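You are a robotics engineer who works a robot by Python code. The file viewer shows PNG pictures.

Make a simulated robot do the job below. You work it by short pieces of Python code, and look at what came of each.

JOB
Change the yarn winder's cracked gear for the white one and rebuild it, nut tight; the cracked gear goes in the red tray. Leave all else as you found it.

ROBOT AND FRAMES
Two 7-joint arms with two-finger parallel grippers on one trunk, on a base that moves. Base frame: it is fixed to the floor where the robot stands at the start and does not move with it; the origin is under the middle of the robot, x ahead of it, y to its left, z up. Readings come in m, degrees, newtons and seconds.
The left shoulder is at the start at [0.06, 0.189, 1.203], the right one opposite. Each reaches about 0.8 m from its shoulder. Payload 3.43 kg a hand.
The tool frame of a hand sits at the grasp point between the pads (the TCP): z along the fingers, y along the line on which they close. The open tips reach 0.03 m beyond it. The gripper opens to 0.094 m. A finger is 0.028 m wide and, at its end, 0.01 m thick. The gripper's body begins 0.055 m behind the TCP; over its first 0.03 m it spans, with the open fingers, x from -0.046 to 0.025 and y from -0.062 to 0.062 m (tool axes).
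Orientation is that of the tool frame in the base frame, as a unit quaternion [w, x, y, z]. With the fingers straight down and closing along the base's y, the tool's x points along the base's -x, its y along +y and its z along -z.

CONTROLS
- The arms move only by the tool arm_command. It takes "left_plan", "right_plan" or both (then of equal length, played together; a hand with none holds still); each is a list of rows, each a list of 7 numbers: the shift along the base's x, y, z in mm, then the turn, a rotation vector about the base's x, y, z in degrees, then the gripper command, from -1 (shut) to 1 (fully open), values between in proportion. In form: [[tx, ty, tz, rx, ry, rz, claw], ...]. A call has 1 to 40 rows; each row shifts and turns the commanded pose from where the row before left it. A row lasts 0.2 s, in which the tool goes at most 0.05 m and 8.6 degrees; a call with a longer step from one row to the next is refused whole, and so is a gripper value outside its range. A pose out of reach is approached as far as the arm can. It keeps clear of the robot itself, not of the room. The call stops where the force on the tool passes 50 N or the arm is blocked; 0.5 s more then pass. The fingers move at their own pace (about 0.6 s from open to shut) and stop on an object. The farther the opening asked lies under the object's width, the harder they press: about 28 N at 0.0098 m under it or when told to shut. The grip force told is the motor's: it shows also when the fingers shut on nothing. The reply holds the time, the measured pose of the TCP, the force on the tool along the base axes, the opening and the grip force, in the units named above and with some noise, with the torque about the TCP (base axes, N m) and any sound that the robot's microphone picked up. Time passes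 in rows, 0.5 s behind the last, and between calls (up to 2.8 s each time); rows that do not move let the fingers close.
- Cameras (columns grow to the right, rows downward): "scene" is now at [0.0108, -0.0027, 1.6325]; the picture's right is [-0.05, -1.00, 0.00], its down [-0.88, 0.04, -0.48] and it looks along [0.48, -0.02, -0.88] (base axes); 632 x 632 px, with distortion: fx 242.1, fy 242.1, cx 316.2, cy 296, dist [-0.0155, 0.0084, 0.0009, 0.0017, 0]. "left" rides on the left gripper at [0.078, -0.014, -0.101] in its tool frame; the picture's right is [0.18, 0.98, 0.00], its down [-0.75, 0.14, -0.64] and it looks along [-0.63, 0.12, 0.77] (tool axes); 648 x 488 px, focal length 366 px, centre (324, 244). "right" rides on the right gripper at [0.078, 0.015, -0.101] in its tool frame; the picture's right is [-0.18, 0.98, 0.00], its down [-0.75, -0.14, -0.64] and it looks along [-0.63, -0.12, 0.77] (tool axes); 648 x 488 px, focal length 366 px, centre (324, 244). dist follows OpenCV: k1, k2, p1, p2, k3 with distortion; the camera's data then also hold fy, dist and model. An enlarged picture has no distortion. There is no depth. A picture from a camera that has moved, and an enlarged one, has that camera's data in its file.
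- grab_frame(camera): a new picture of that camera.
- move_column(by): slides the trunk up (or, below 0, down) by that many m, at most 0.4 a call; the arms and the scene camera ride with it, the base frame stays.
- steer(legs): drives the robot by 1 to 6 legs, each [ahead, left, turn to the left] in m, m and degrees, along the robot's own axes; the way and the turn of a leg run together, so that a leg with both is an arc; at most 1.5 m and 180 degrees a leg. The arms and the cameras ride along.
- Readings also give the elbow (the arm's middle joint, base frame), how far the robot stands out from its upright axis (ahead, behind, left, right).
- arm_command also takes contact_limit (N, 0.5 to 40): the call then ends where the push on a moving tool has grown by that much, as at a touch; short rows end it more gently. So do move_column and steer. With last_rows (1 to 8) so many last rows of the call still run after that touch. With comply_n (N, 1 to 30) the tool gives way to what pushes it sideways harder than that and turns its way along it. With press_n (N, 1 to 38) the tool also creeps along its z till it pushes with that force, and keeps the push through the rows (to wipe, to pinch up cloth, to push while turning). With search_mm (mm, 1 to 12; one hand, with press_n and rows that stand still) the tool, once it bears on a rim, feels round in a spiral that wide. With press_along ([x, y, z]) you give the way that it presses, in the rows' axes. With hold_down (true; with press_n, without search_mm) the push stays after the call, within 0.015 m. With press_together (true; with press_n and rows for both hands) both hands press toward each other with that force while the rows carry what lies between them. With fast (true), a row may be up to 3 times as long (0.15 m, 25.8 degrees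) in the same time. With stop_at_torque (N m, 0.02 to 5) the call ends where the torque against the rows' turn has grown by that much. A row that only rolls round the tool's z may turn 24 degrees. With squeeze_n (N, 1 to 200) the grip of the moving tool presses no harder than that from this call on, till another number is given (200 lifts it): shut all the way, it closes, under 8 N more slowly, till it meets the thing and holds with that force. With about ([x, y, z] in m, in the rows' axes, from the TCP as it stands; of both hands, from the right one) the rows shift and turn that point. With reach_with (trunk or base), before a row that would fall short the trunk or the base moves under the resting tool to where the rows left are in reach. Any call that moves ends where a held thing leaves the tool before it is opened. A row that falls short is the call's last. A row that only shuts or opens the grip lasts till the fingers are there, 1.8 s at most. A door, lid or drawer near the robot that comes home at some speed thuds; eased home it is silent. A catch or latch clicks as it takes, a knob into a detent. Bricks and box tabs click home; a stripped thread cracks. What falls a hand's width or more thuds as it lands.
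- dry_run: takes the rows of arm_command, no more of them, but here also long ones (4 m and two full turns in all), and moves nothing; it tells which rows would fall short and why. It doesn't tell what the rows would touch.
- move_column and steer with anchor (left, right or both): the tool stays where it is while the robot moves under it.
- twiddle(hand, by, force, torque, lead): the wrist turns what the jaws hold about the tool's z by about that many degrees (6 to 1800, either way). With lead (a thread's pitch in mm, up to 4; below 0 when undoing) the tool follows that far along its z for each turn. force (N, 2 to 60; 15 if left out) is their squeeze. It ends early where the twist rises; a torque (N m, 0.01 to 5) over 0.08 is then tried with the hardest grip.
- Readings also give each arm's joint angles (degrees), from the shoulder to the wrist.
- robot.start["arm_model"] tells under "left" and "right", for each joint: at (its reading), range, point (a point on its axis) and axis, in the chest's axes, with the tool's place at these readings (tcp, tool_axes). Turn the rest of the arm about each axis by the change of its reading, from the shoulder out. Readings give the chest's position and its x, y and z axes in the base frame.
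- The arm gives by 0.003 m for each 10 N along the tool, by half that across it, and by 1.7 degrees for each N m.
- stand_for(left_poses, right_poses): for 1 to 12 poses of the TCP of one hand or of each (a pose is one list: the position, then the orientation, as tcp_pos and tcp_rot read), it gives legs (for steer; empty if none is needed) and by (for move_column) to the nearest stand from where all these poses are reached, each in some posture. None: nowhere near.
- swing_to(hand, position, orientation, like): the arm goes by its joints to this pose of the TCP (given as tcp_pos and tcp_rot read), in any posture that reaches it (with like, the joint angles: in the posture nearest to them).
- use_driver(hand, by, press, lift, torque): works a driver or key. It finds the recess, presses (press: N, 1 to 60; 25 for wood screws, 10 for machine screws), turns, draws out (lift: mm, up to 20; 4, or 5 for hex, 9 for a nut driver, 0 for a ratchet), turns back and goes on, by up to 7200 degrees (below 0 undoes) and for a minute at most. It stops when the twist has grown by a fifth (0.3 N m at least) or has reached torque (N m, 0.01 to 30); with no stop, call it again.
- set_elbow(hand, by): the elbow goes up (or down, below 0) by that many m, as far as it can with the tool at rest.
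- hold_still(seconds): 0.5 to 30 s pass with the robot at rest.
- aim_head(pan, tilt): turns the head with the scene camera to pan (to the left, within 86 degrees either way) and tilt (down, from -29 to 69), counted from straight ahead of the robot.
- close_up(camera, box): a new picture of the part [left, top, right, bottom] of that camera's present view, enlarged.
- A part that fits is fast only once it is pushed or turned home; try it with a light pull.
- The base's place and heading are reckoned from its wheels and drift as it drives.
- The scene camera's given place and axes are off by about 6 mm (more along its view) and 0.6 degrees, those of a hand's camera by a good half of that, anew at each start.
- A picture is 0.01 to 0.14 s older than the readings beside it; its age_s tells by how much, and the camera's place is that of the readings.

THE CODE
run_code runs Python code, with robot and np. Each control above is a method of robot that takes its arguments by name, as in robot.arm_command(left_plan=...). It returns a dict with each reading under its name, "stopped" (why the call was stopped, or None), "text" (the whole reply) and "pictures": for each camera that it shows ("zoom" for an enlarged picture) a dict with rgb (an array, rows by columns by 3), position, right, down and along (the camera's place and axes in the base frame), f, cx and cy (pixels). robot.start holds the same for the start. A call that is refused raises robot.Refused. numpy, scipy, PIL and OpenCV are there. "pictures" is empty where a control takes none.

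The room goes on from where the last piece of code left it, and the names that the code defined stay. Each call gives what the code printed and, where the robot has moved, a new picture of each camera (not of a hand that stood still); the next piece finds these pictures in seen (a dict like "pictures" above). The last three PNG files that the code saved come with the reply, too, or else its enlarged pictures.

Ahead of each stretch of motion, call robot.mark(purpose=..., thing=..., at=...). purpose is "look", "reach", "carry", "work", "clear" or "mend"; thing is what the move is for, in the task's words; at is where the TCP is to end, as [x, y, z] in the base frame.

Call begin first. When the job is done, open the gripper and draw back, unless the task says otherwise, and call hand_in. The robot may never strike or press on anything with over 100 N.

Request:
begin()

```text
The code runs in /workdir/runs/start0.
t: 0.0
left_tcp_pos: [0.4452, 0.2261, 0.9459]
left_tcp_rot: [-0.001, 0.0, 1.0, 0.001]
left_contact_force: [0.3, -0.1, -0.2]
left_moment: [-0.02, 0.01, 0.02]
left_gripper_width: 0.0938
left_grip_force: 0.0
left_joint angles: [5.5, 35.1, 23.4, 97.8, 0.0, 23.6, -5.5]
left_elbow: [0.3037, 0.215, 1.3891]
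right_tcp_pos: [0.3192, -0.1431, 0.9442]
right_tcp_rot: [-0.001, 0.001, 1.0, 0.0]
right_contact_force: [-0.4, 0.6, -0.3]
right_moment: [0.0, 0.0, 0.01]
right_gripper_width: 0.0939
right_grip_force: 0.1
right_joint angles: [-10.0, 24.0, 28.2, 124.5, -0.1, 3.3, 10.0]
right_elbow: [0.2685, -0.1518, 1.4198]
trunk travel left (down, up): [-0.775, 0.215]
robot x, y, heading: [0.0003, -0.0025, -0.1]
stands out: [0.491, 0.23, 0.288, 0.264]
chest position: [0.0019, 0.0012, 1.2034]
chest axes: [[1.0, 0.0, -0.0017], [0.0, 1.0, -0.0003], [0.0017, 0.0003, 1.0]]
head pan, tilt: [-2.6, 61.2]
at 0 s; pictures: scene, right, left
```

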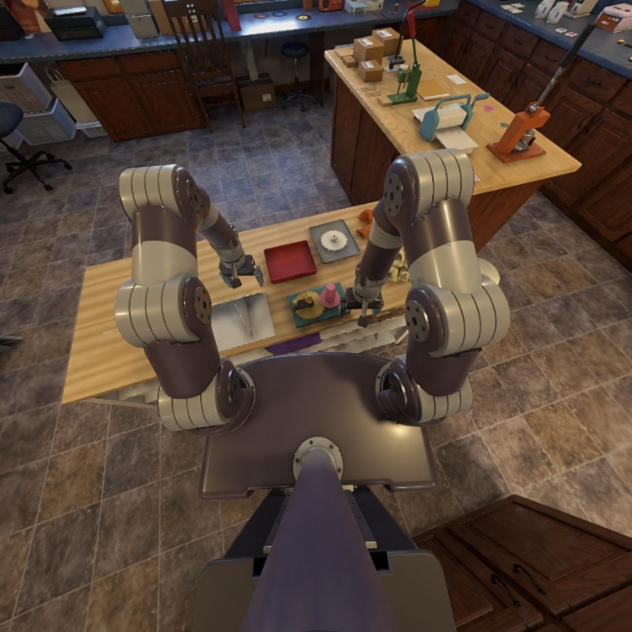

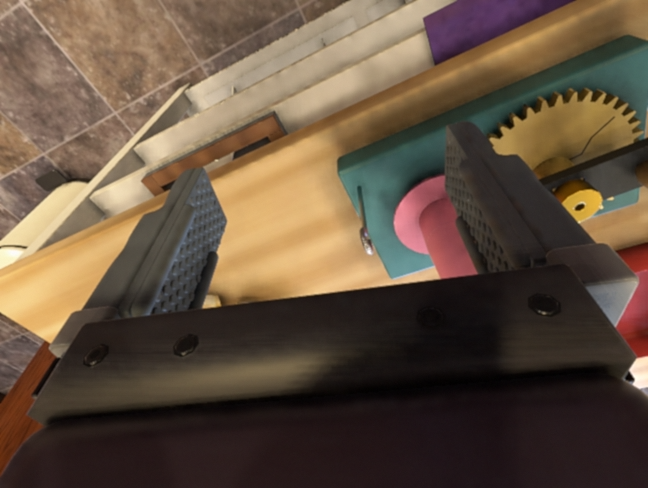

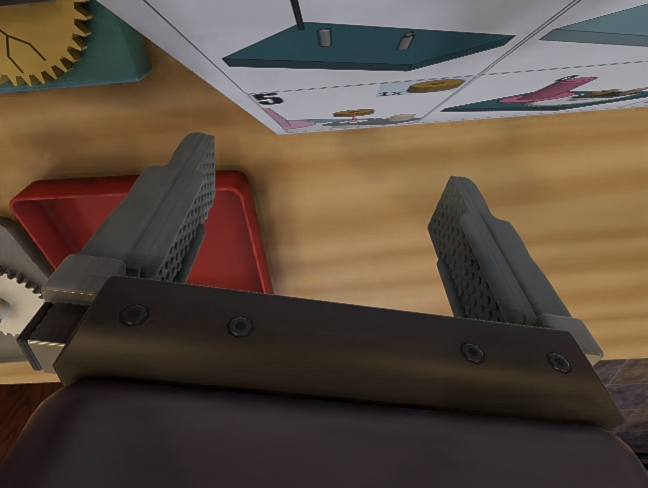

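```python
from PIL import Image
import cv2
def save(p,name,scale=1):
    im=Image.fromarray(np.array(p['rgb']).astype(np.uint8))
    if scale!=1: im=im.resize((int(im.width*scale),int(im.height*scale)),Image.LANCZOS)
    im.save(name)
print(robot.start.keys())
for k,p in robot.start['pictures'].items(): print(k,{a:b for a,b in p.items() if a!='rgb'})
r=robot.close_up(camera='scene',box=[200,200,420,380]); z0=r['pictures']['zoom']; save(z0,'a.png')
print({a:b for a,b in z0.items() if a!='rgb'}, z0['rgb'].shape)
r=robot.close_up(camera='scene',box=[275,255,375,345]); z1=r['pictures']['zoom']; save(z1,'b.png')
r=robot.close_up(camera='scene',box=[195,275,295,365]); z2=r['pictures']['zoom']; save(z2,'c.png')
print(robot.start['arm_model'])
```

```text
dict_keys(['stopped', 'text', 't', 'left_tcp_pos', 'left_tcp_rot', 'left_contact_force', 'left_moment', 'left_gripper_width', 'left_grip_force', 'left_joint angles', 'left_elbow', 'right_tcp_pos', 'right_tcp_rot', 'right_contact_force', 'right_moment', 'right_gripper_width', 'right_grip_force', 'right_joint angles', 'right_elbow', 'trunk travel left (down, up)', 'robot x, y, heading', 'stands out', 'chest position', 'chest axes', 'head pan, tilt', 'pictures', 'arm_model'])
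scene {'position': array([ 0.0108, -0.0027,  1.6325]), 'right': array([-4.580e-02, -9.989e-01,  4.000e-04]), 'down': array([-0.8762,  0.04  , -0.4803]), 'along': array([ 0.4798, -0.0223, -0.8771]), 'f': 242.1, 'cx': 316.2, 'cy': 296.0, 'fy': 242.1, 'dist': array([-0.0155,  0.0084,  0.0009,  0.0017,  0.    ]), 'model': 'radial', 'age_s': 0.048}
right {'position': array([ 0.2415, -0.1282,  1.045 ]), 'right': array([ 1.846e-01,  9.828e-01, -2.000e-04]), 'down': array([ 0.7538, -0.1415,  0.6416]), 'along': array([ 0.6306, -0.1186, -0.767 ]), 'f': 365.5, 'cx': 324.0, 'cy': 244.0, 'age_s': 0.033}
left {'position': array([0.3675, 0.211 , 1.0474]), 'right': array([-1.837e-01,  9.830e-01, -6.000e-04]), 'down': array([0.7536, 0.1413, 0.642 ]), 'along': array([ 0.6311,  0.1176, -0.7667]), 'f': 365.5, 'cx': 324.0, 'cy': 244.0, 'age_s': 0.026}
{'position': array([ 0.0108, -0.0027,  1.6325]), 'right': array([-4.580e-02, -9.989e-01,  4.000e-04]), 'down': array([-0.8762,  0.04  , -0.4803]), 'along': array([ 0.4798, -0.0223, -0.8771]), 'f': 691.5, 'cx': 334.8, 'cy': 333.6, 'age_s': 0.048} (632, 632, 3)
{'left': {'at': [5.46, 35.12, 23.43, 97.81, 0.01, 23.6, -5.47], 'range': [[-129.0, 129.0], [-18.0, 155.0], [-26.0, 95.0], [2.0, 147.0], [-164.0, 164.0], [-115.0, 55.0], [-172.0, 172.0]], 'point': [[0.0581, 0.1885, -0.0994], [0.058, 0.1885, 0.0006], [0.1487, 0.1972, 0.1306], [0.3014, 0.2117, 0.1841], [0.3677, 0.2181, 0.1188], [0.4414, 0.2252, -0.0495], [0.4416, 0.2252, -0.1195]], 'axis': [[-0.0017, -0.0003, 1.0], [-0.0952, 0.9955, 0.0001], [-0.0952, 0.9955, 0.0001], [-0.0952, 0.9955, 0.0001], [-0.4008, -0.0384, 0.9153], [-0.0953, 0.9954, 0.0001], [-0.0025, -0.0003, 1.0]], 'slides': [False, False, False, False, False, False, False], 'tcp': [0.4419, 0.2252, -0.2545], 'tool_axes': [[-1.0, 0.0001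, -0.0025], [0.0001, 1.0, 0.0003], [0.0025, 0.0003, -1.0]]}, 'right': {'at': [-9.98, 24.0, 28.24, 124.46, -0.07, 3.26, 10.04], 'range': [[-129.0, 129.0], [-18.0, 155.0], [-26.0, 95.0], [2.0, 147.0], [-164.0, 164.0], [-115.0, 55.0], [-172.0, 172.0]], 'point': [[0.0581, -0.1891, -0.0995], [0.058, -0.1892, 0.0005], [0.1213, -0.178, 0.1456], [0.2657, -0.1526, 0.2157], [0.3049, -0.1457, 0.1313], [0.3156, -0.1438, -0.0523], [0.3158, -0.1438, -0.1223]], 'axis': [[0.0017, 0.0003, -1.0], [-0.1732, 0.9849, 0.0], [-0.1732, 0.9849, 0.0], [-0.1732, 0.9849, 0.0], [0.0585, 0.0103, -0.9982], [-0.1745, 0.9847, -0.0001], [0.0025, 0.0003, -1.0]], 'slides': [False, False, False, False, False, False, False], 'tcp': [0.3161, -0.1438, -0.2573], 'tool_axes': [[-1.0, -0.0001, -0.0025], [-0.0001, 1.0, 0.0003], [0.0025, 0.0003, -1.0]]}}
at 0 s; pictures: a.png, b.png, c.png
```

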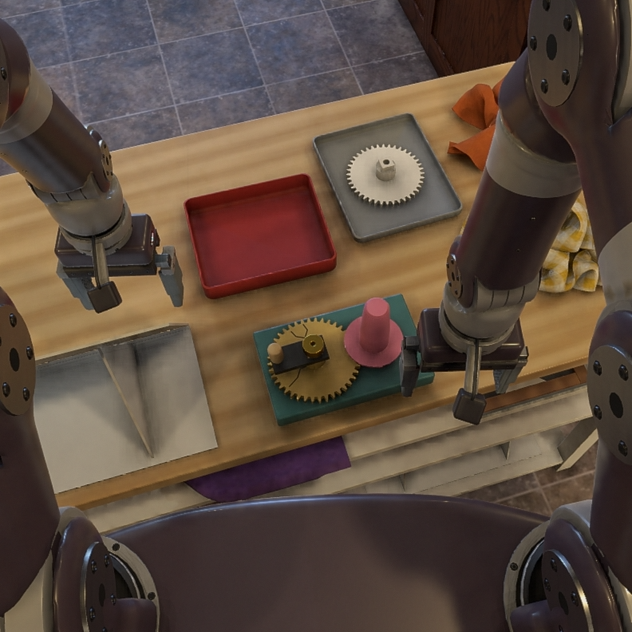

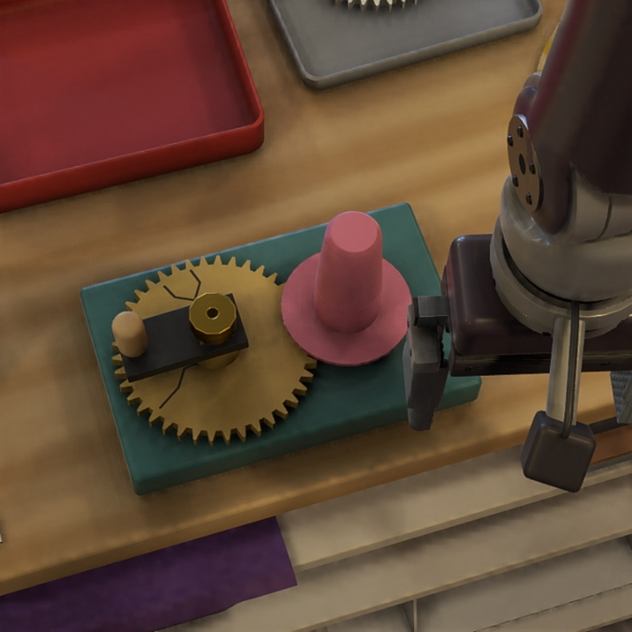

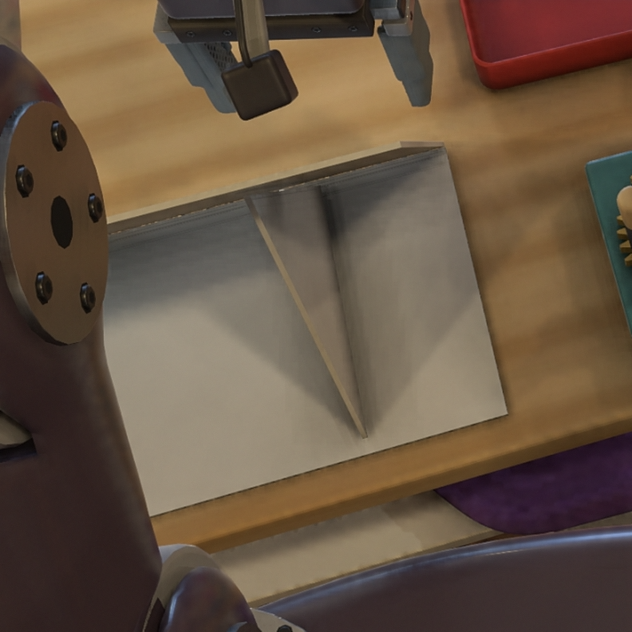

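```python
r=robot.close_up(camera='left',box=[130,0,648,200]); zl=r['pictures']['zoom']; 
Image.fromarray(zl['rgb']).rotate(180).save('a.png')
print(zl['rgb'].shape,{a:b for a,b in zl.items() if a!='rgb'})
r=robot.close_up(camera='right',box=[420,40,648,280]); zr=r['pictures']['zoom']; save(zr,'b.png')
print(zr['rgb'].shape,{a:b for a,b in zr.items() if a!='rgb'})
r=robot.close_up(camera='scene',box=[305,215,365,275]); zw=r['pictures']['zoom']; save(zw,'c.png')
```

```text
(488, 648, 3) {'position': array([0.3675, 0.211 , 1.0474]), 'right': array([-1.837e-01,  9.830e-01, -6.000e-04]), 'down': array([0.7536, 0.1413, 0.642 ]), 'along': array([ 0.6311,  0.1176, -0.7667]), 'f': 457.3, 'cx': 242.7, 'cy': 305.2, 'age_s': 0.026}
(488, 648, 3) {'position': array([ 0.2415, -0.1282,  1.045 ]), 'right': array([ 1.846e-01,  9.828e-01, -2.000e-04]), 'down': array([ 0.7538, -0.1415,  0.6416]), 'along': array([ 0.6306, -0.1186, -0.767 ]), 'f': 743.2, 'cx': -10.8, 'cy': 414.8, 'age_s': 0.033}
at 0 s; pictures: a.png, b.png, c.png
```

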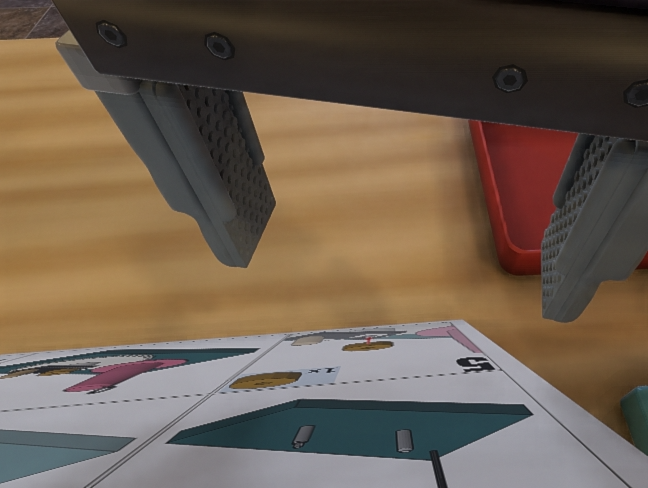

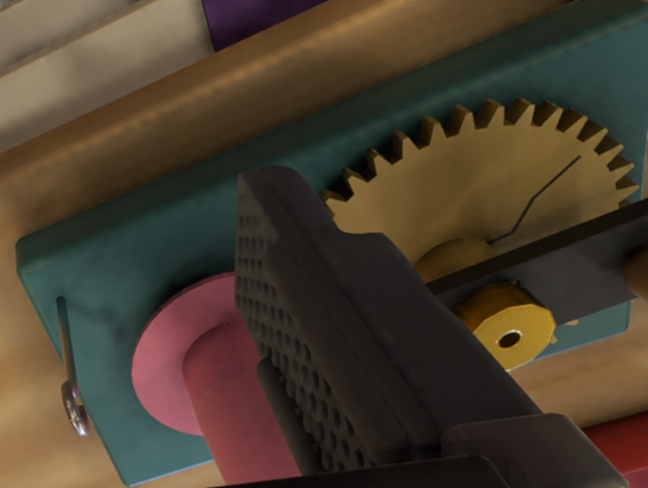

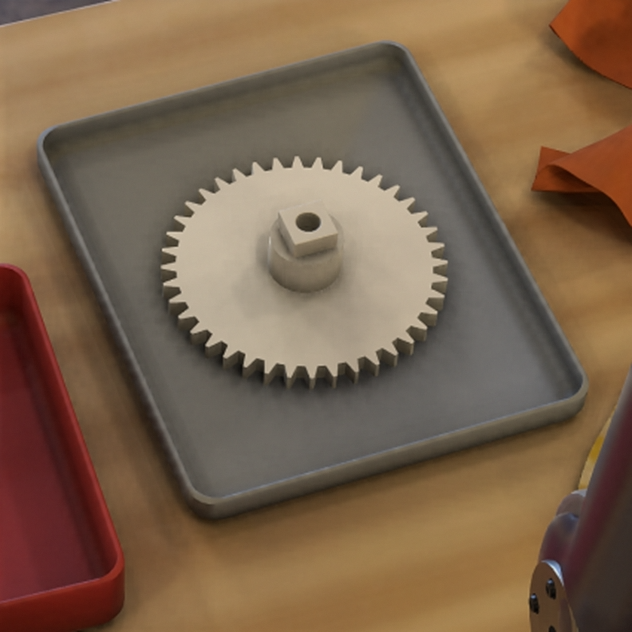

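```python
def ray(p,u,v):
    x=(u-p['cx'])/p['f']; y=(v-p['cy'])/p.get('fy',p['f'])
    if 'dist' in p:
        K=np.array([[p['f'],0,p['cx']],[0,p.get('fy',p['f']),p['cy']],[0,0,1]])
        x,y=cv2.undistortPoints(np.array([[[u,v]]],float),K,np.array(p['dist']))[0,0]
    d=np.array(p['along'])+x*np.array(p['right'])+y*np.array(p['down'])
    return np.array(p['position']),d/np.linalg.norm(d)
def atz(p,u,v,z):
    o,d=ray(p,u,v); return o+d*(z-o[2])/d[2]
def tri(*obs):
    A=np.zeros((3,3));b=np.zeros(3);R=[]
    for p,u,v in obs:
        o,d=ray(p,u,v);M=np.eye(3)-np.outer(d,d);A+=M;b+=M@o;R.append((o,M))
    X=np.linalg.solve(A,b)
    return X.round(4),[round(float(np.linalg.norm(M@(X-o))),4) for o,M in R]
def proj(p,X):
    d=np.array(X)-np.array(p['position']);z=d@np.array(p['along'])
    return np.array([p['cx']+p['f']*(d@np.array(p['right']))/z,p['cy']+p.get('fy',p['f'])*(d@np.array(p['down']))/z])
S0=robot.start['pictures']
print('nut top',tri((z1,212,313),(zr,510,340)))
print('base corner near right top',tri((z1,480,377),(zr,18,268)))
print('base corner far right top',tri((z1,408,204),(zr,125,485)))
print('base corner far left top',tri((z1,81,290),(S0['left'],138,82)))
print('red tray near-left',tri((z2,485,68),(S0['left'],243,175)))
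print('card bottom right', tri((z2,444,149),(S0['left'],278,135)))
for z in (0.70,0.72,0.74,0.76):
    print(z,[atz(z2,u,v,z).round(3) for u,v in [(444,149),(507,413),(150,517)]], atz(S0['left'],278,135,z).round(3))
```

```text
nut top (array([0.4158, 0.0099, 0.8478]), [0.0102, 0.0102])
base corner near right top (array([ 0.3994, -0.1501,  0.7784]), [0.0122, 0.0122])
base corner far right top (array([ 0.5403, -0.1173,  0.7656]), [0.0098, 0.0098])
base corner far left top (array([0.4764, 0.0922, 0.776 ]), [0.008, 0.008])
red tray near-left (array([0.5651, 0.1648, 0.744 ]), [0.0144, 0.0144])
card bottom right (array([0.5129, 0.1924, 0.7403]), [0.0077, 0.0077])
0.7 [array([0.544, 0.199, 0.7  ]), array([0.347, 0.148, 0.7  ]), array([0.289, 0.367, 0.7  ])] [0.523 0.194 0.7  ]
0.72 [array([0.533, 0.194, 0.72 ]), array([0.34 , 0.144, 0.72 ]), array([0.283, 0.359, 0.72 ])] [0.514 0.195 0.72 ]
0.74 [array([0.521, 0.19 , 0.74 ]), array([0.333, 0.141, 0.74 ]), array([0.277, 0.351, 0.74 ])] [0.505 0.196 0.74 ]
0.76 [array([0.51 , 0.186, 0.76 ]), array([0.325, 0.138, 0.76 ]), array([0.271, 0.343, 0.76 ])] [0.496 0.197 0.76 ]
at 0 s; pictures: none, as the robot has not moved
```

```python
from scipy.spatial.transform import Rotation as Rot
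def qR(q): return Rot.from_quat([q[1],q[2],q[3],q[0]])
def Rq(R):
    q=R.as_quat(); return [q[3],q[0],q[1],q[2]]
st=robot.start
def tips(s,h,w=None):
    R=qR(s[h+'_tcp_rot']).as_matrix();P=np.array(s[h+'_tcp_pos']);w=s[h+'_gripper_width'] if w is None else w
    out=[]
    for sy in (-1,1):
        for x in (-0.007,0.007):
            for dy in (0,0.01):
                out.append(P+R@np.array([x,sy*(w/2+dy),0.03]))
    return out
def draw(p,pts,name,scale=1,col=(0,255,0)):
    im=np.ascontiguousarray(np.array(p['rgb']).astype(np.uint8))
    im=cv2.resize(im,None,fx=scale,fy=scale,interpolation=cv2.INTER_CUBIC)
    for X in pts:
        u,v=(proj(p,X)+0.5)*scale-0.5
        cv2.circle(im,(int(round(u)),int(round(v))),2,col,-1)
    Image.fromarray(im).save(name)
draw(z0,tips(st,'left')+tips(st,'right'),'a.png',2)
draw(S0['right'],tips(st,'right'),'b.png',1.5)
draw(S0['left'],tips(st,'left'),'c.png',1.5)
```

```text
at 0 s; pictures: a.png, b.png, c.png
```

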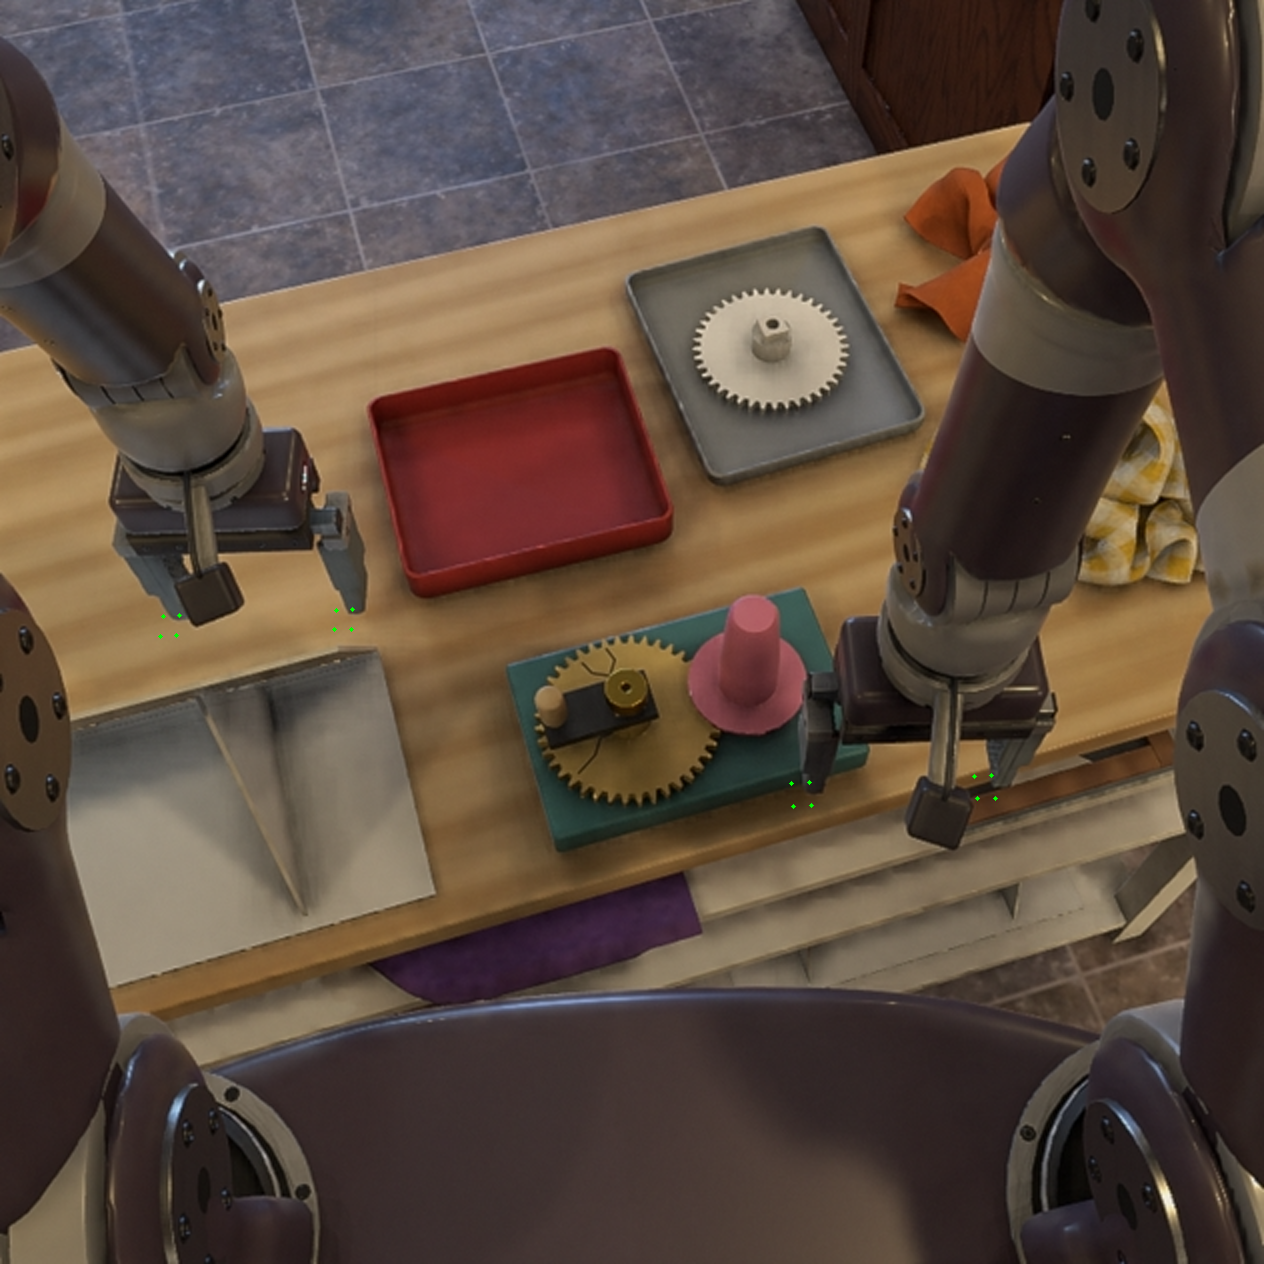

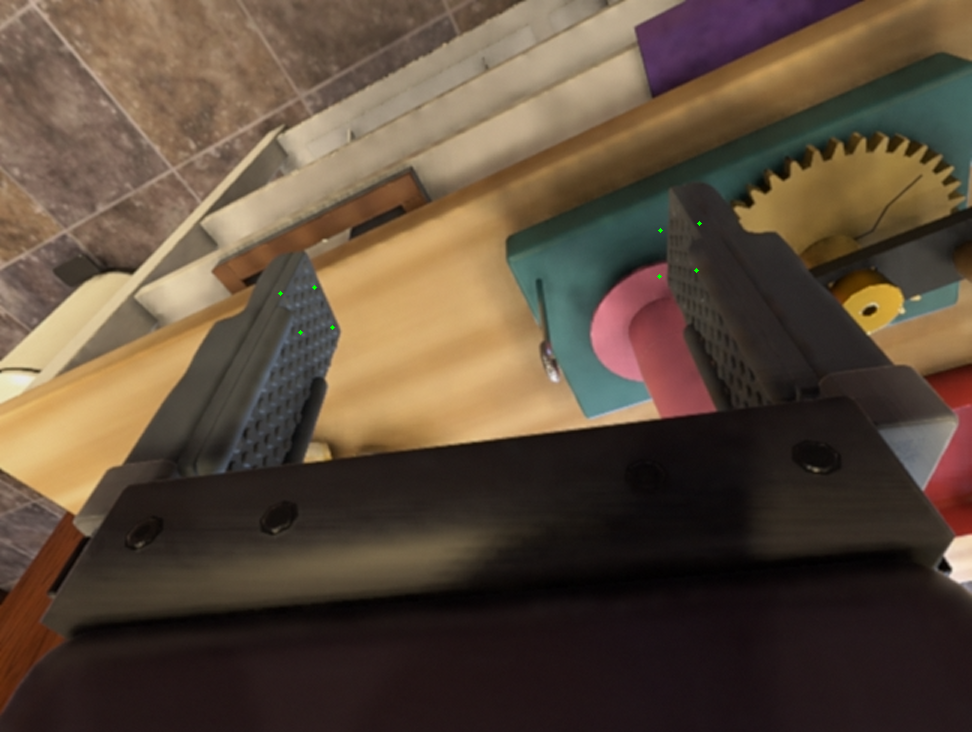

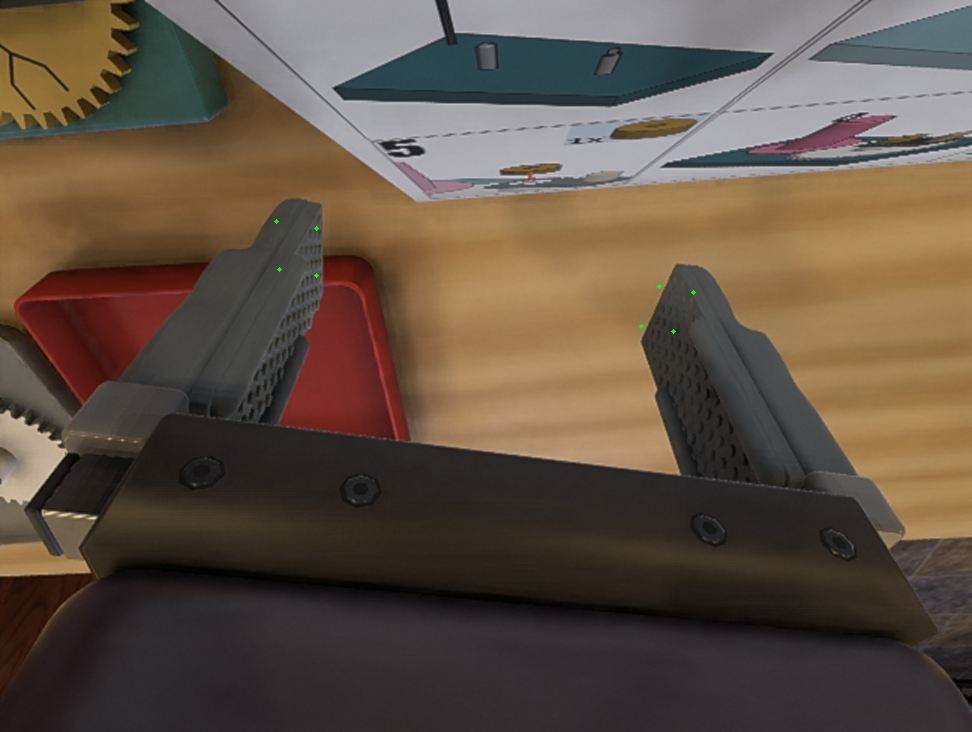

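```python
r=robot.close_up(camera='scene',box=[225,280,285,340]); z3=r['pictures']['zoom']; save(z3,'a.png',1.5)
r=robot.close_up(camera='scene',box=[60,220,260,420]); z4=r['pictures']['zoom']; save(z4,'b.png',1.5)
r=robot.close_up(camera='scene',box=[284,277,344,337]); z5=r['pictures']['zoom']; save(z5,'c.png',1.5)
```

```text
at 0 s; pictures: a.png, b.png, c.png
```

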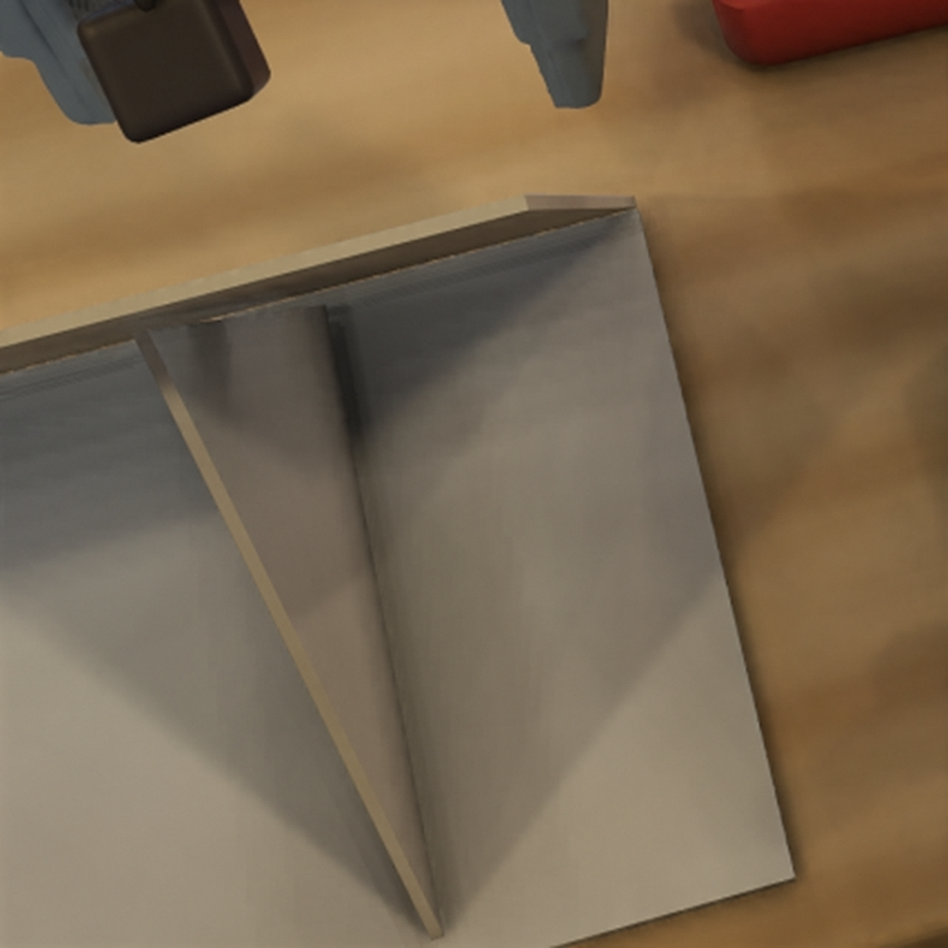

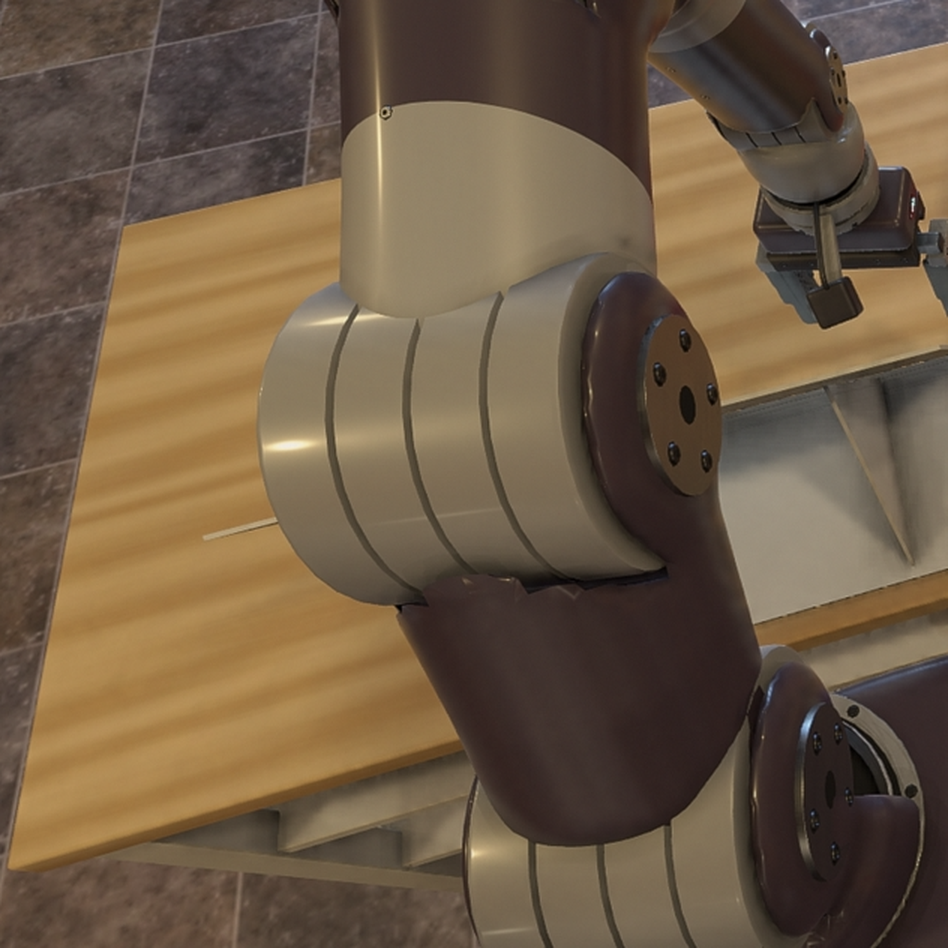

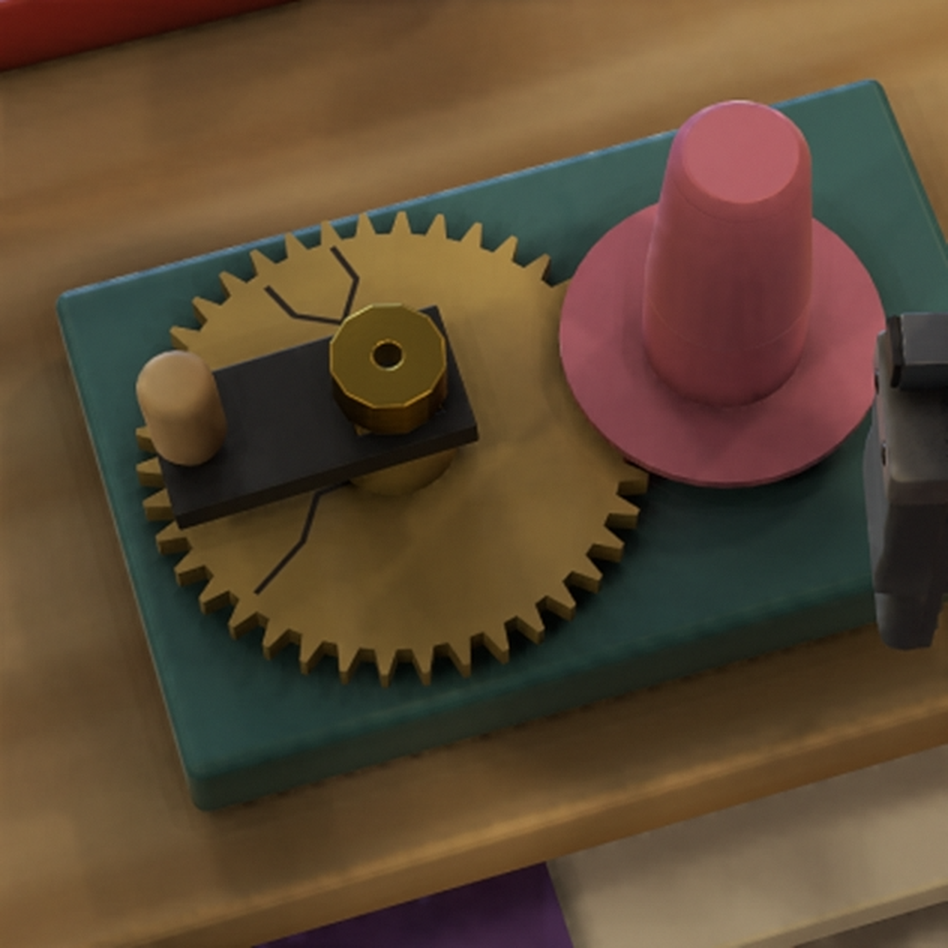

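```python
from scipy.optimize import least_squares
def corr(p,dr,dp):
    q=dict(p);R=Rot.from_rotvec(dr).as_matrix()
    for k in('right','down','along'): q[k]=R@np.array(p[k])
    q['position']=np.array(p['position'])+dp
    return q
Pl=np.array(st['left_tcp_pos']);Pr=np.array(st['right_tcp_pos'])
known=[(z3,580/1.5,103/1.5,Pl+[-0.004,-0.052,-0.03]),(z0,814/2,789/2,Pr+[-0.004,0.052,-0.03]),(z0,1005/2,783/2,Pr+[-0.004,-0.052,-0.03])]
def res(x):
    r=[]
    for p,u,v,X in known:
        o,d=ray(corr(p,x[:3],x[3:]),u,v); e=X-o; r+=list((e-d*(d@e))/0.002)
    return r+list(x[:3]/0.01)+list(x[3:]/0.006)
sol=least_squares(res,np.zeros(6)).x;print(sol,np.round(res(sol),1))
cs=lambda p: corr(p,sol[:3],sol[3:])
print('nut top',tri((cs(z1),212,313),(zr,510,340)))
print('base corner near right top',tri((cs(z1),480,377),(zr,18,268)))
print('base corner far right top',tri((cs(z1),408,204),(zr,125,485)))
print('base corner far left top',tri((cs(z1),81,290),(S0['left'],138,82)))
print('card bottom right', tri((cs(z3),635/1.5,198/1.5),(S0['left'],278,135)))
for z in (0.74,0.75):
    print(z,[atz(cs(z3),u/1.5,v/1.5,z).round(3) for u,v in [(637,207),(794,876)]])
for z in (0.85,0.9,0.95,1.0,1.05):
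    print('top',z,atz(cs(z3),527/1.5,197/1.5,z).round(3),atz(cs(z4),203/1.5,538/1.5,z).round(3),proj(S0['left'],atz(cs(z3),527/1.5,197/1.5,z)).round(0))
tiles=[]
for box in ([90,0,290,150],[230,0,430,150],[370,0,570,150],[448,0,648,150]):
    tiles.append(robot.close_up(camera='left',box=box)['pictures']['zoom'])
```

```text
[ 0.00600008  0.00475594  0.00545404 -0.00086311  0.00269213 -0.00316542] [-0.1  0.1 -0.1 -0.2 -0.8  0.   0.3  0.9 -0.1  0.6  0.5  0.5 -0.1  0.4
 -0.5]
nut top (array([0.4196, 0.0181, 0.8363]), [0.0055, 0.0055])
base corner near right top (array([ 0.422 , -0.1507,  0.7268]), [0.0067, 0.0067])
base corner far right top (array([ 0.5383, -0.1118,  0.7623]), [0.0032, 0.0032])
base corner far left top (array([0.4672, 0.0995, 0.7876]), [0.0031, 0.0031])
card bottom right (array([0.4974, 0.1952, 0.7673]), [0.0043, 0.0043])
0.74 [array([0.515, 0.199, 0.74 ]), array([0.325, 0.15 , 0.74 ])]
0.75 [array([0.509, 0.197, 0.75 ]), array([0.321, 0.148, 0.75 ])]
top 0.85 [0.456 0.201 0.85 ] [0.318 0.725 0.85 ] [278. 135.]
top 0.9 [0.427 0.188 0.9  ] [0.298 0.679 0.9  ] [241. 114.]
top 0.95 [0.399 0.175 0.95 ] [0.279 0.632 0.95 ] [158.  66.]
top 1.0 [0.37  0.162 1.   ] [0.259 0.586 1.   ] [-224. -155.]
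top 1.05 [0.342 0.149 1.05 ] [0.239 0.539 1.05 ] [1122.  623.]
at 0 s; pictures: 012_zoom.png, 013_zoom.png, 014_zoom.png
```

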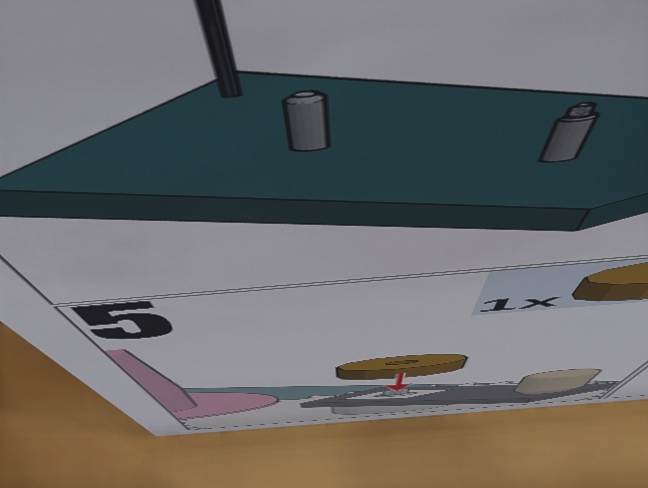

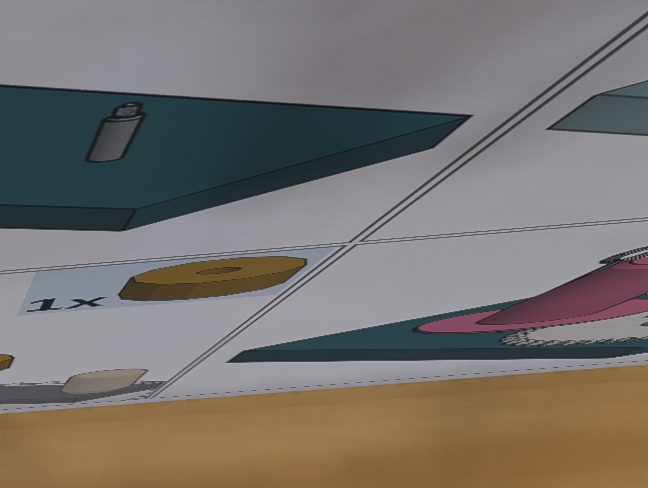

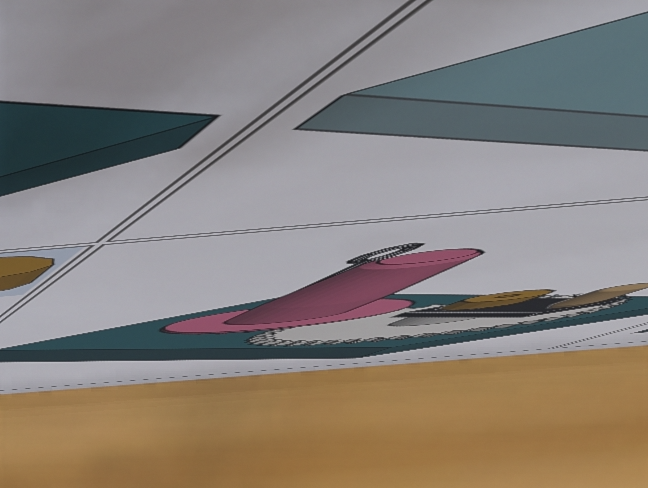

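```python
zt=0.75
B0=atz(S0['left'],278,135,zt);B1=atz(S0['left'],648,107,zt)
ex=(B1-B0)/np.linalg.norm(B1-B0);print(B0,B1,np.degrees(np.arctan2(ex[1],ex[0])))
o,d1=ray(S0['left'],278,135);o,d2=ray(S0['left'],95,0);n=np.cross(d1,d2)
ey=np.cross(n,ex);ey/=np.linalg.norm(ey);ey*=np.sign(ey[2]);print(ey,np.degrees(np.arcsin(ey[2])))
def rect(ps,O,ex,ey,W,H,s):
    a,b=np.meshgrid(np.arange(int(W*s))/s,H-np.arange(int(H*s))/s)
    X=O+a[...,None]*ex+b[...,None]*ey
    out=np.zeros(a.shape+(3,),np.uint8)
    for p in ps:
        d=X-np.array(p['position']);z=d@np.array(p['along'])
        u=(p['cx']+p['f']*(d@np.array(p['right']))/z).astype(np.float32);v=(p['cy']+p['f']*(d@np.array(p['down']))/z).astype(np.float32)
        im=cv2.remap(np.array(p['rgb']),u,v,cv2.INTER_CUBIC);h,w=p['rgb'].shape[:2]
        m=(z>0)&(u>1)&(v>1)&(u<w-2)&(v<h-2);out[m]=im[m]
    return out
t2=[robot.close_up(camera='left',box=b)['pictures']['zoom'] for b in ([250,70,358,151],[340,70,448,151],[430,65,538,146],[540,60,648,141])]
Image.fromarray(rect([S0['left']]+tiles+t2,B0-0.01*ex,ex,ey,0.30,0.25,4000)).save('a.png')
```

```text
[0.5008155  0.19602135 0.75      ] [0.42232141 0.48719921 0.75      ] 105.08684129566514
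[-0.48357108 -0.13035835  0.86554359] 59.944834522137306
at 0 s; pictures: a.png
```

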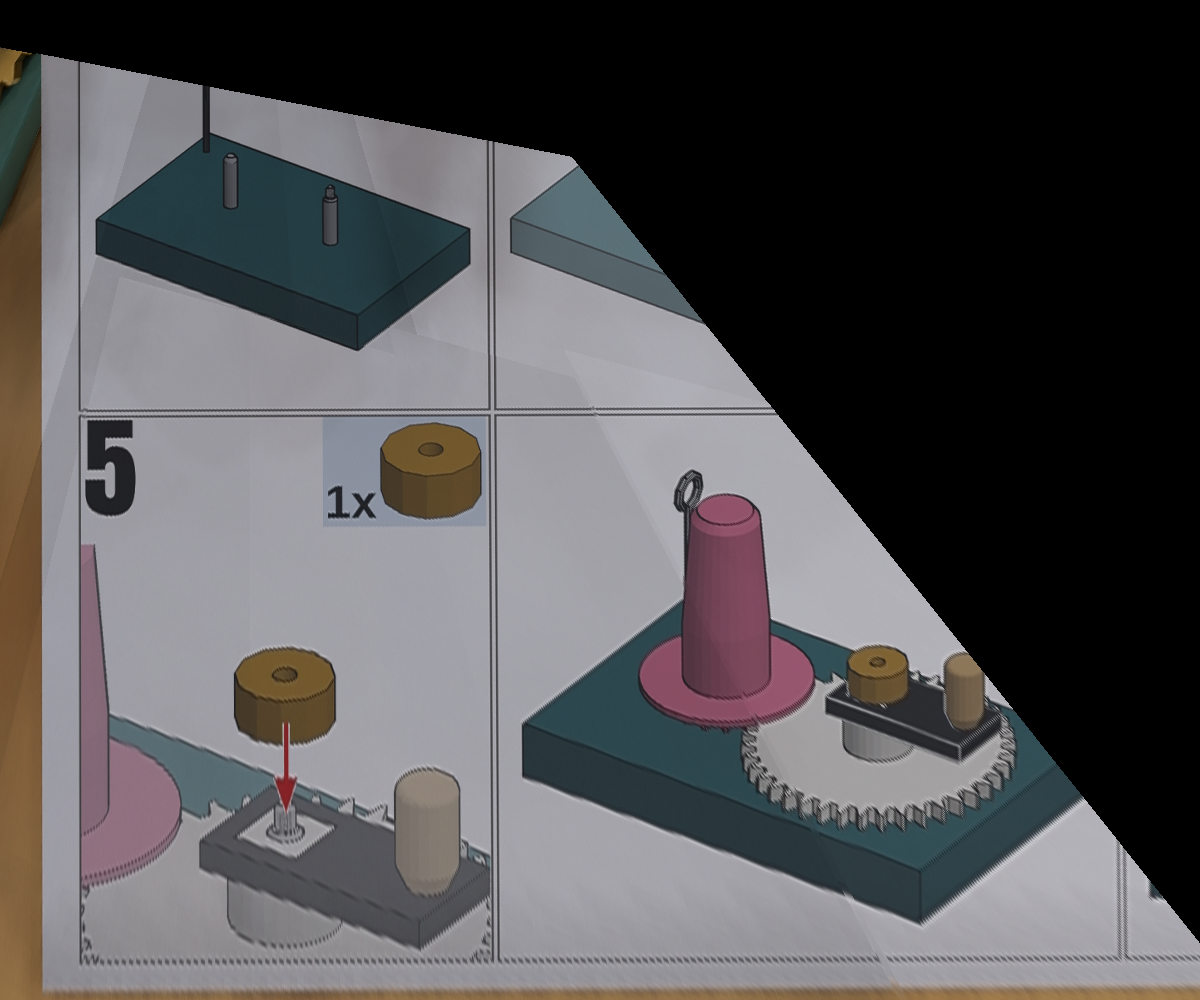

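```python
def cu(cam,u,v,w):
    if cam=='scene': h=w
    else: h=w*488/648
    return robot.close_up(camera=cam,box=[u-w/2,v-h/2,u+w/2,v+h/2])['pictures']['zoom']
def bright(p,g=0.6):
    a=np.array(p['rgb']).astype(float)/255; return (255*a**g).astype(np.uint8)
def sheet(ps,name,g=1.0):
    Image.fromarray(np.hstack([bright(p,g) for p in ps])).save(name)
fl=[cu('left',200,180,160),cu('left',455,215,160)]
fr=[cu('right',200,205,160),cu('right',465,168,160)]
sheet(fl,'a.png',0.65);sheet(fr,'b.png',0.65)
```

```text
at 0 s; pictures: a.png, b.png
```

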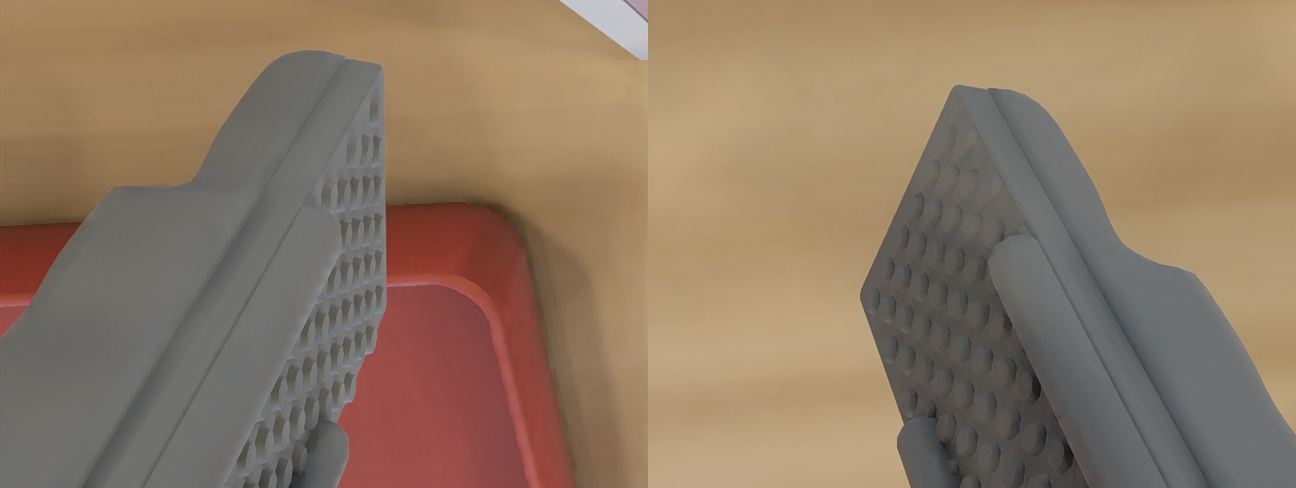

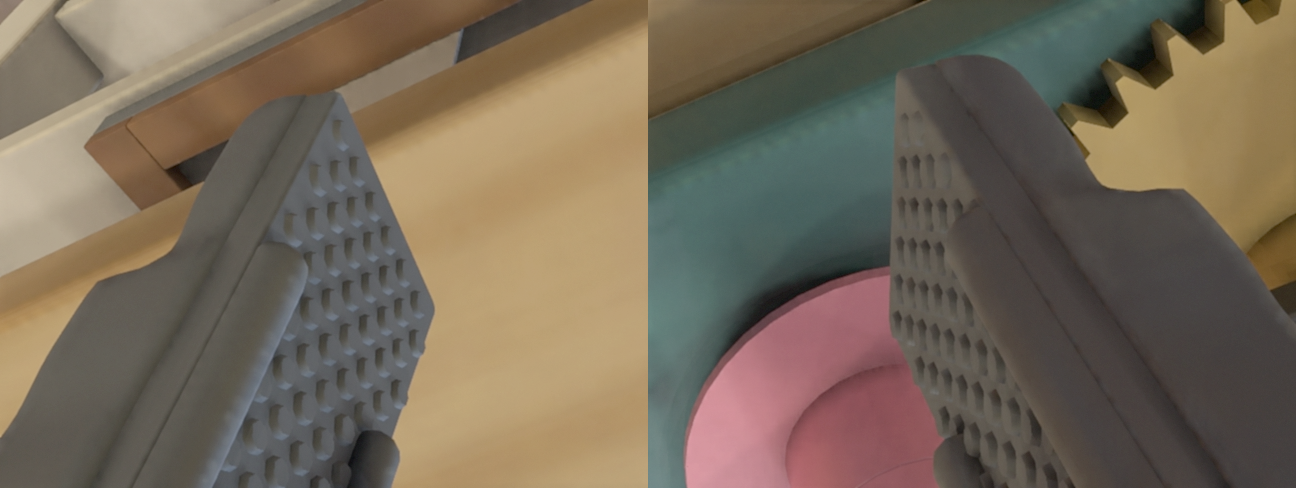

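```python
def pose(s,h): return np.array(s[h+'_tcp_pos']),qR(s[h+'_tcp_rot']).as_matrix()
def intool(p,s,h):
    P,R=pose(s,h);q=dict(p)
    for k in('right','down','along'): q[k]=R.T@np.array(p[k])
    q['position']=R.T@(np.array(p['position'])-P);return q
FO={'left':[(intool(fl[0],st,'left'),383,63,1,-1,0.0938),(intool(fl[0],st,'left'),386,310,-1,-1,0.0938),(intool(fl[1],st,'left'),307,84,1,1,0.0938),(intool(fl[1],st,'left'),212,295,-1,1,0.0938)],
'right':[(intool(fr[0],st,'right'),339,90,1,-1,0.0939),(intool(fr[0],st,'right'),435,310,-1,-1,0.0939),(intool(fr[1],st,'right'),249,71,1,1,0.0939),(intool(fr[1],st,'right'),242,332,-1,1,0.0939)]}
for h in FO: print(h,{k:np.round(FO[h][0][0][k],4) for k in('position','right','down','along')})
def resf(x):
    r=[];a,zt_,dw=x[12:15]
    for i,h in enumerate(('left','right')):
        c=x[6*i:6*i+6]
        for p,u,v,sx,sy,w in FO[h]:
            r+=list((proj(corr(p,c[:3],c[3:]),[sx*a,sy*(w/2+dw),zt_])-[u,v])/2)
        r+=list(c[:3]/0.005)+list(c[3:]/0.003)
    return r+[(zt_-0.03)/0.002,dw/0.001]
x0=np.zeros(15);x0[12:14]=0.012,0.03
sf=least_squares(resf,x0,x_scale=0.001).x;print(sf.round(4));print(np.round(resf(sf),1))
```

```text
left {'position': array([ 0.0779, -0.0149, -0.1014]), 'right': array([0.1837, 0.983 , 0.0029]), 'down': array([-0.7523,  0.1426, -0.6432]), 'along': array([-0.6326,  0.1161,  0.7657])}
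right {'position': array([ 0.0779,  0.0147, -0.1006]), 'right': array([-1.826e-01,  9.832e-01, -2.000e-04]), 'down': array([-0.7528, -0.14  , -0.6431]), 'along': array([-0.6324, -0.1173,  0.7657])}
[-0.0014 -0.0005  0.0047 -0.0001 -0.0018 -0.0004  0.0042  0.0002 -0.0026
 -0.0037 -0.0017 -0.0003  0.0138  0.0303  0.0004]
[ 0.1  0.   0.  -0.3  0.5 -0.5 -0.8  0.8 -0.3 -0.1  0.9 -0.  -0.6 -0.1
 -0.3 -0.1  0.2  0.6  0.4  0.8 -0.4 -1.3  0.8  0.  -0.5 -1.2 -0.6 -0.1
  0.2  0.4]
at 0 s; pictures: none, as the robot has not moved
```

```python
def camR(p): return np.array([p['right'],p['down'],p['along']]).T
CAL={}
for i,h in enumerate(('left','right')):
    C=camR(FO[h][0][0]);CAL[h]=np.r_[C.T@sf[6*i:6*i+3],C.T@sf[6*i+3:6*i+6]]
CAL['scene']=np.r_[camR(z0).T@sol[:3],camR(z0).T@sol[3:]]
def fix(p,h,c=None):
    c=CAL[h] if c is None else c
    C=camR(p);return corr(p,C@c[:3],C@c[3:])
a1=cu('right',575,200,110);a2=cu('right',370,200,130);a3=cu('left',110,60,130)
sheet([a1,a2],'a.png',0.75)
b1=cu('scene',345,303,40)
a4=cu('left',240,190,100)
sheet([a3,a4],'b.png',0.75)
sheet([b1,cu('scene',290,285,56)],'c.png',0.75)
```

```text
at 0 s; pictures: a.png, b.png, c.png
```

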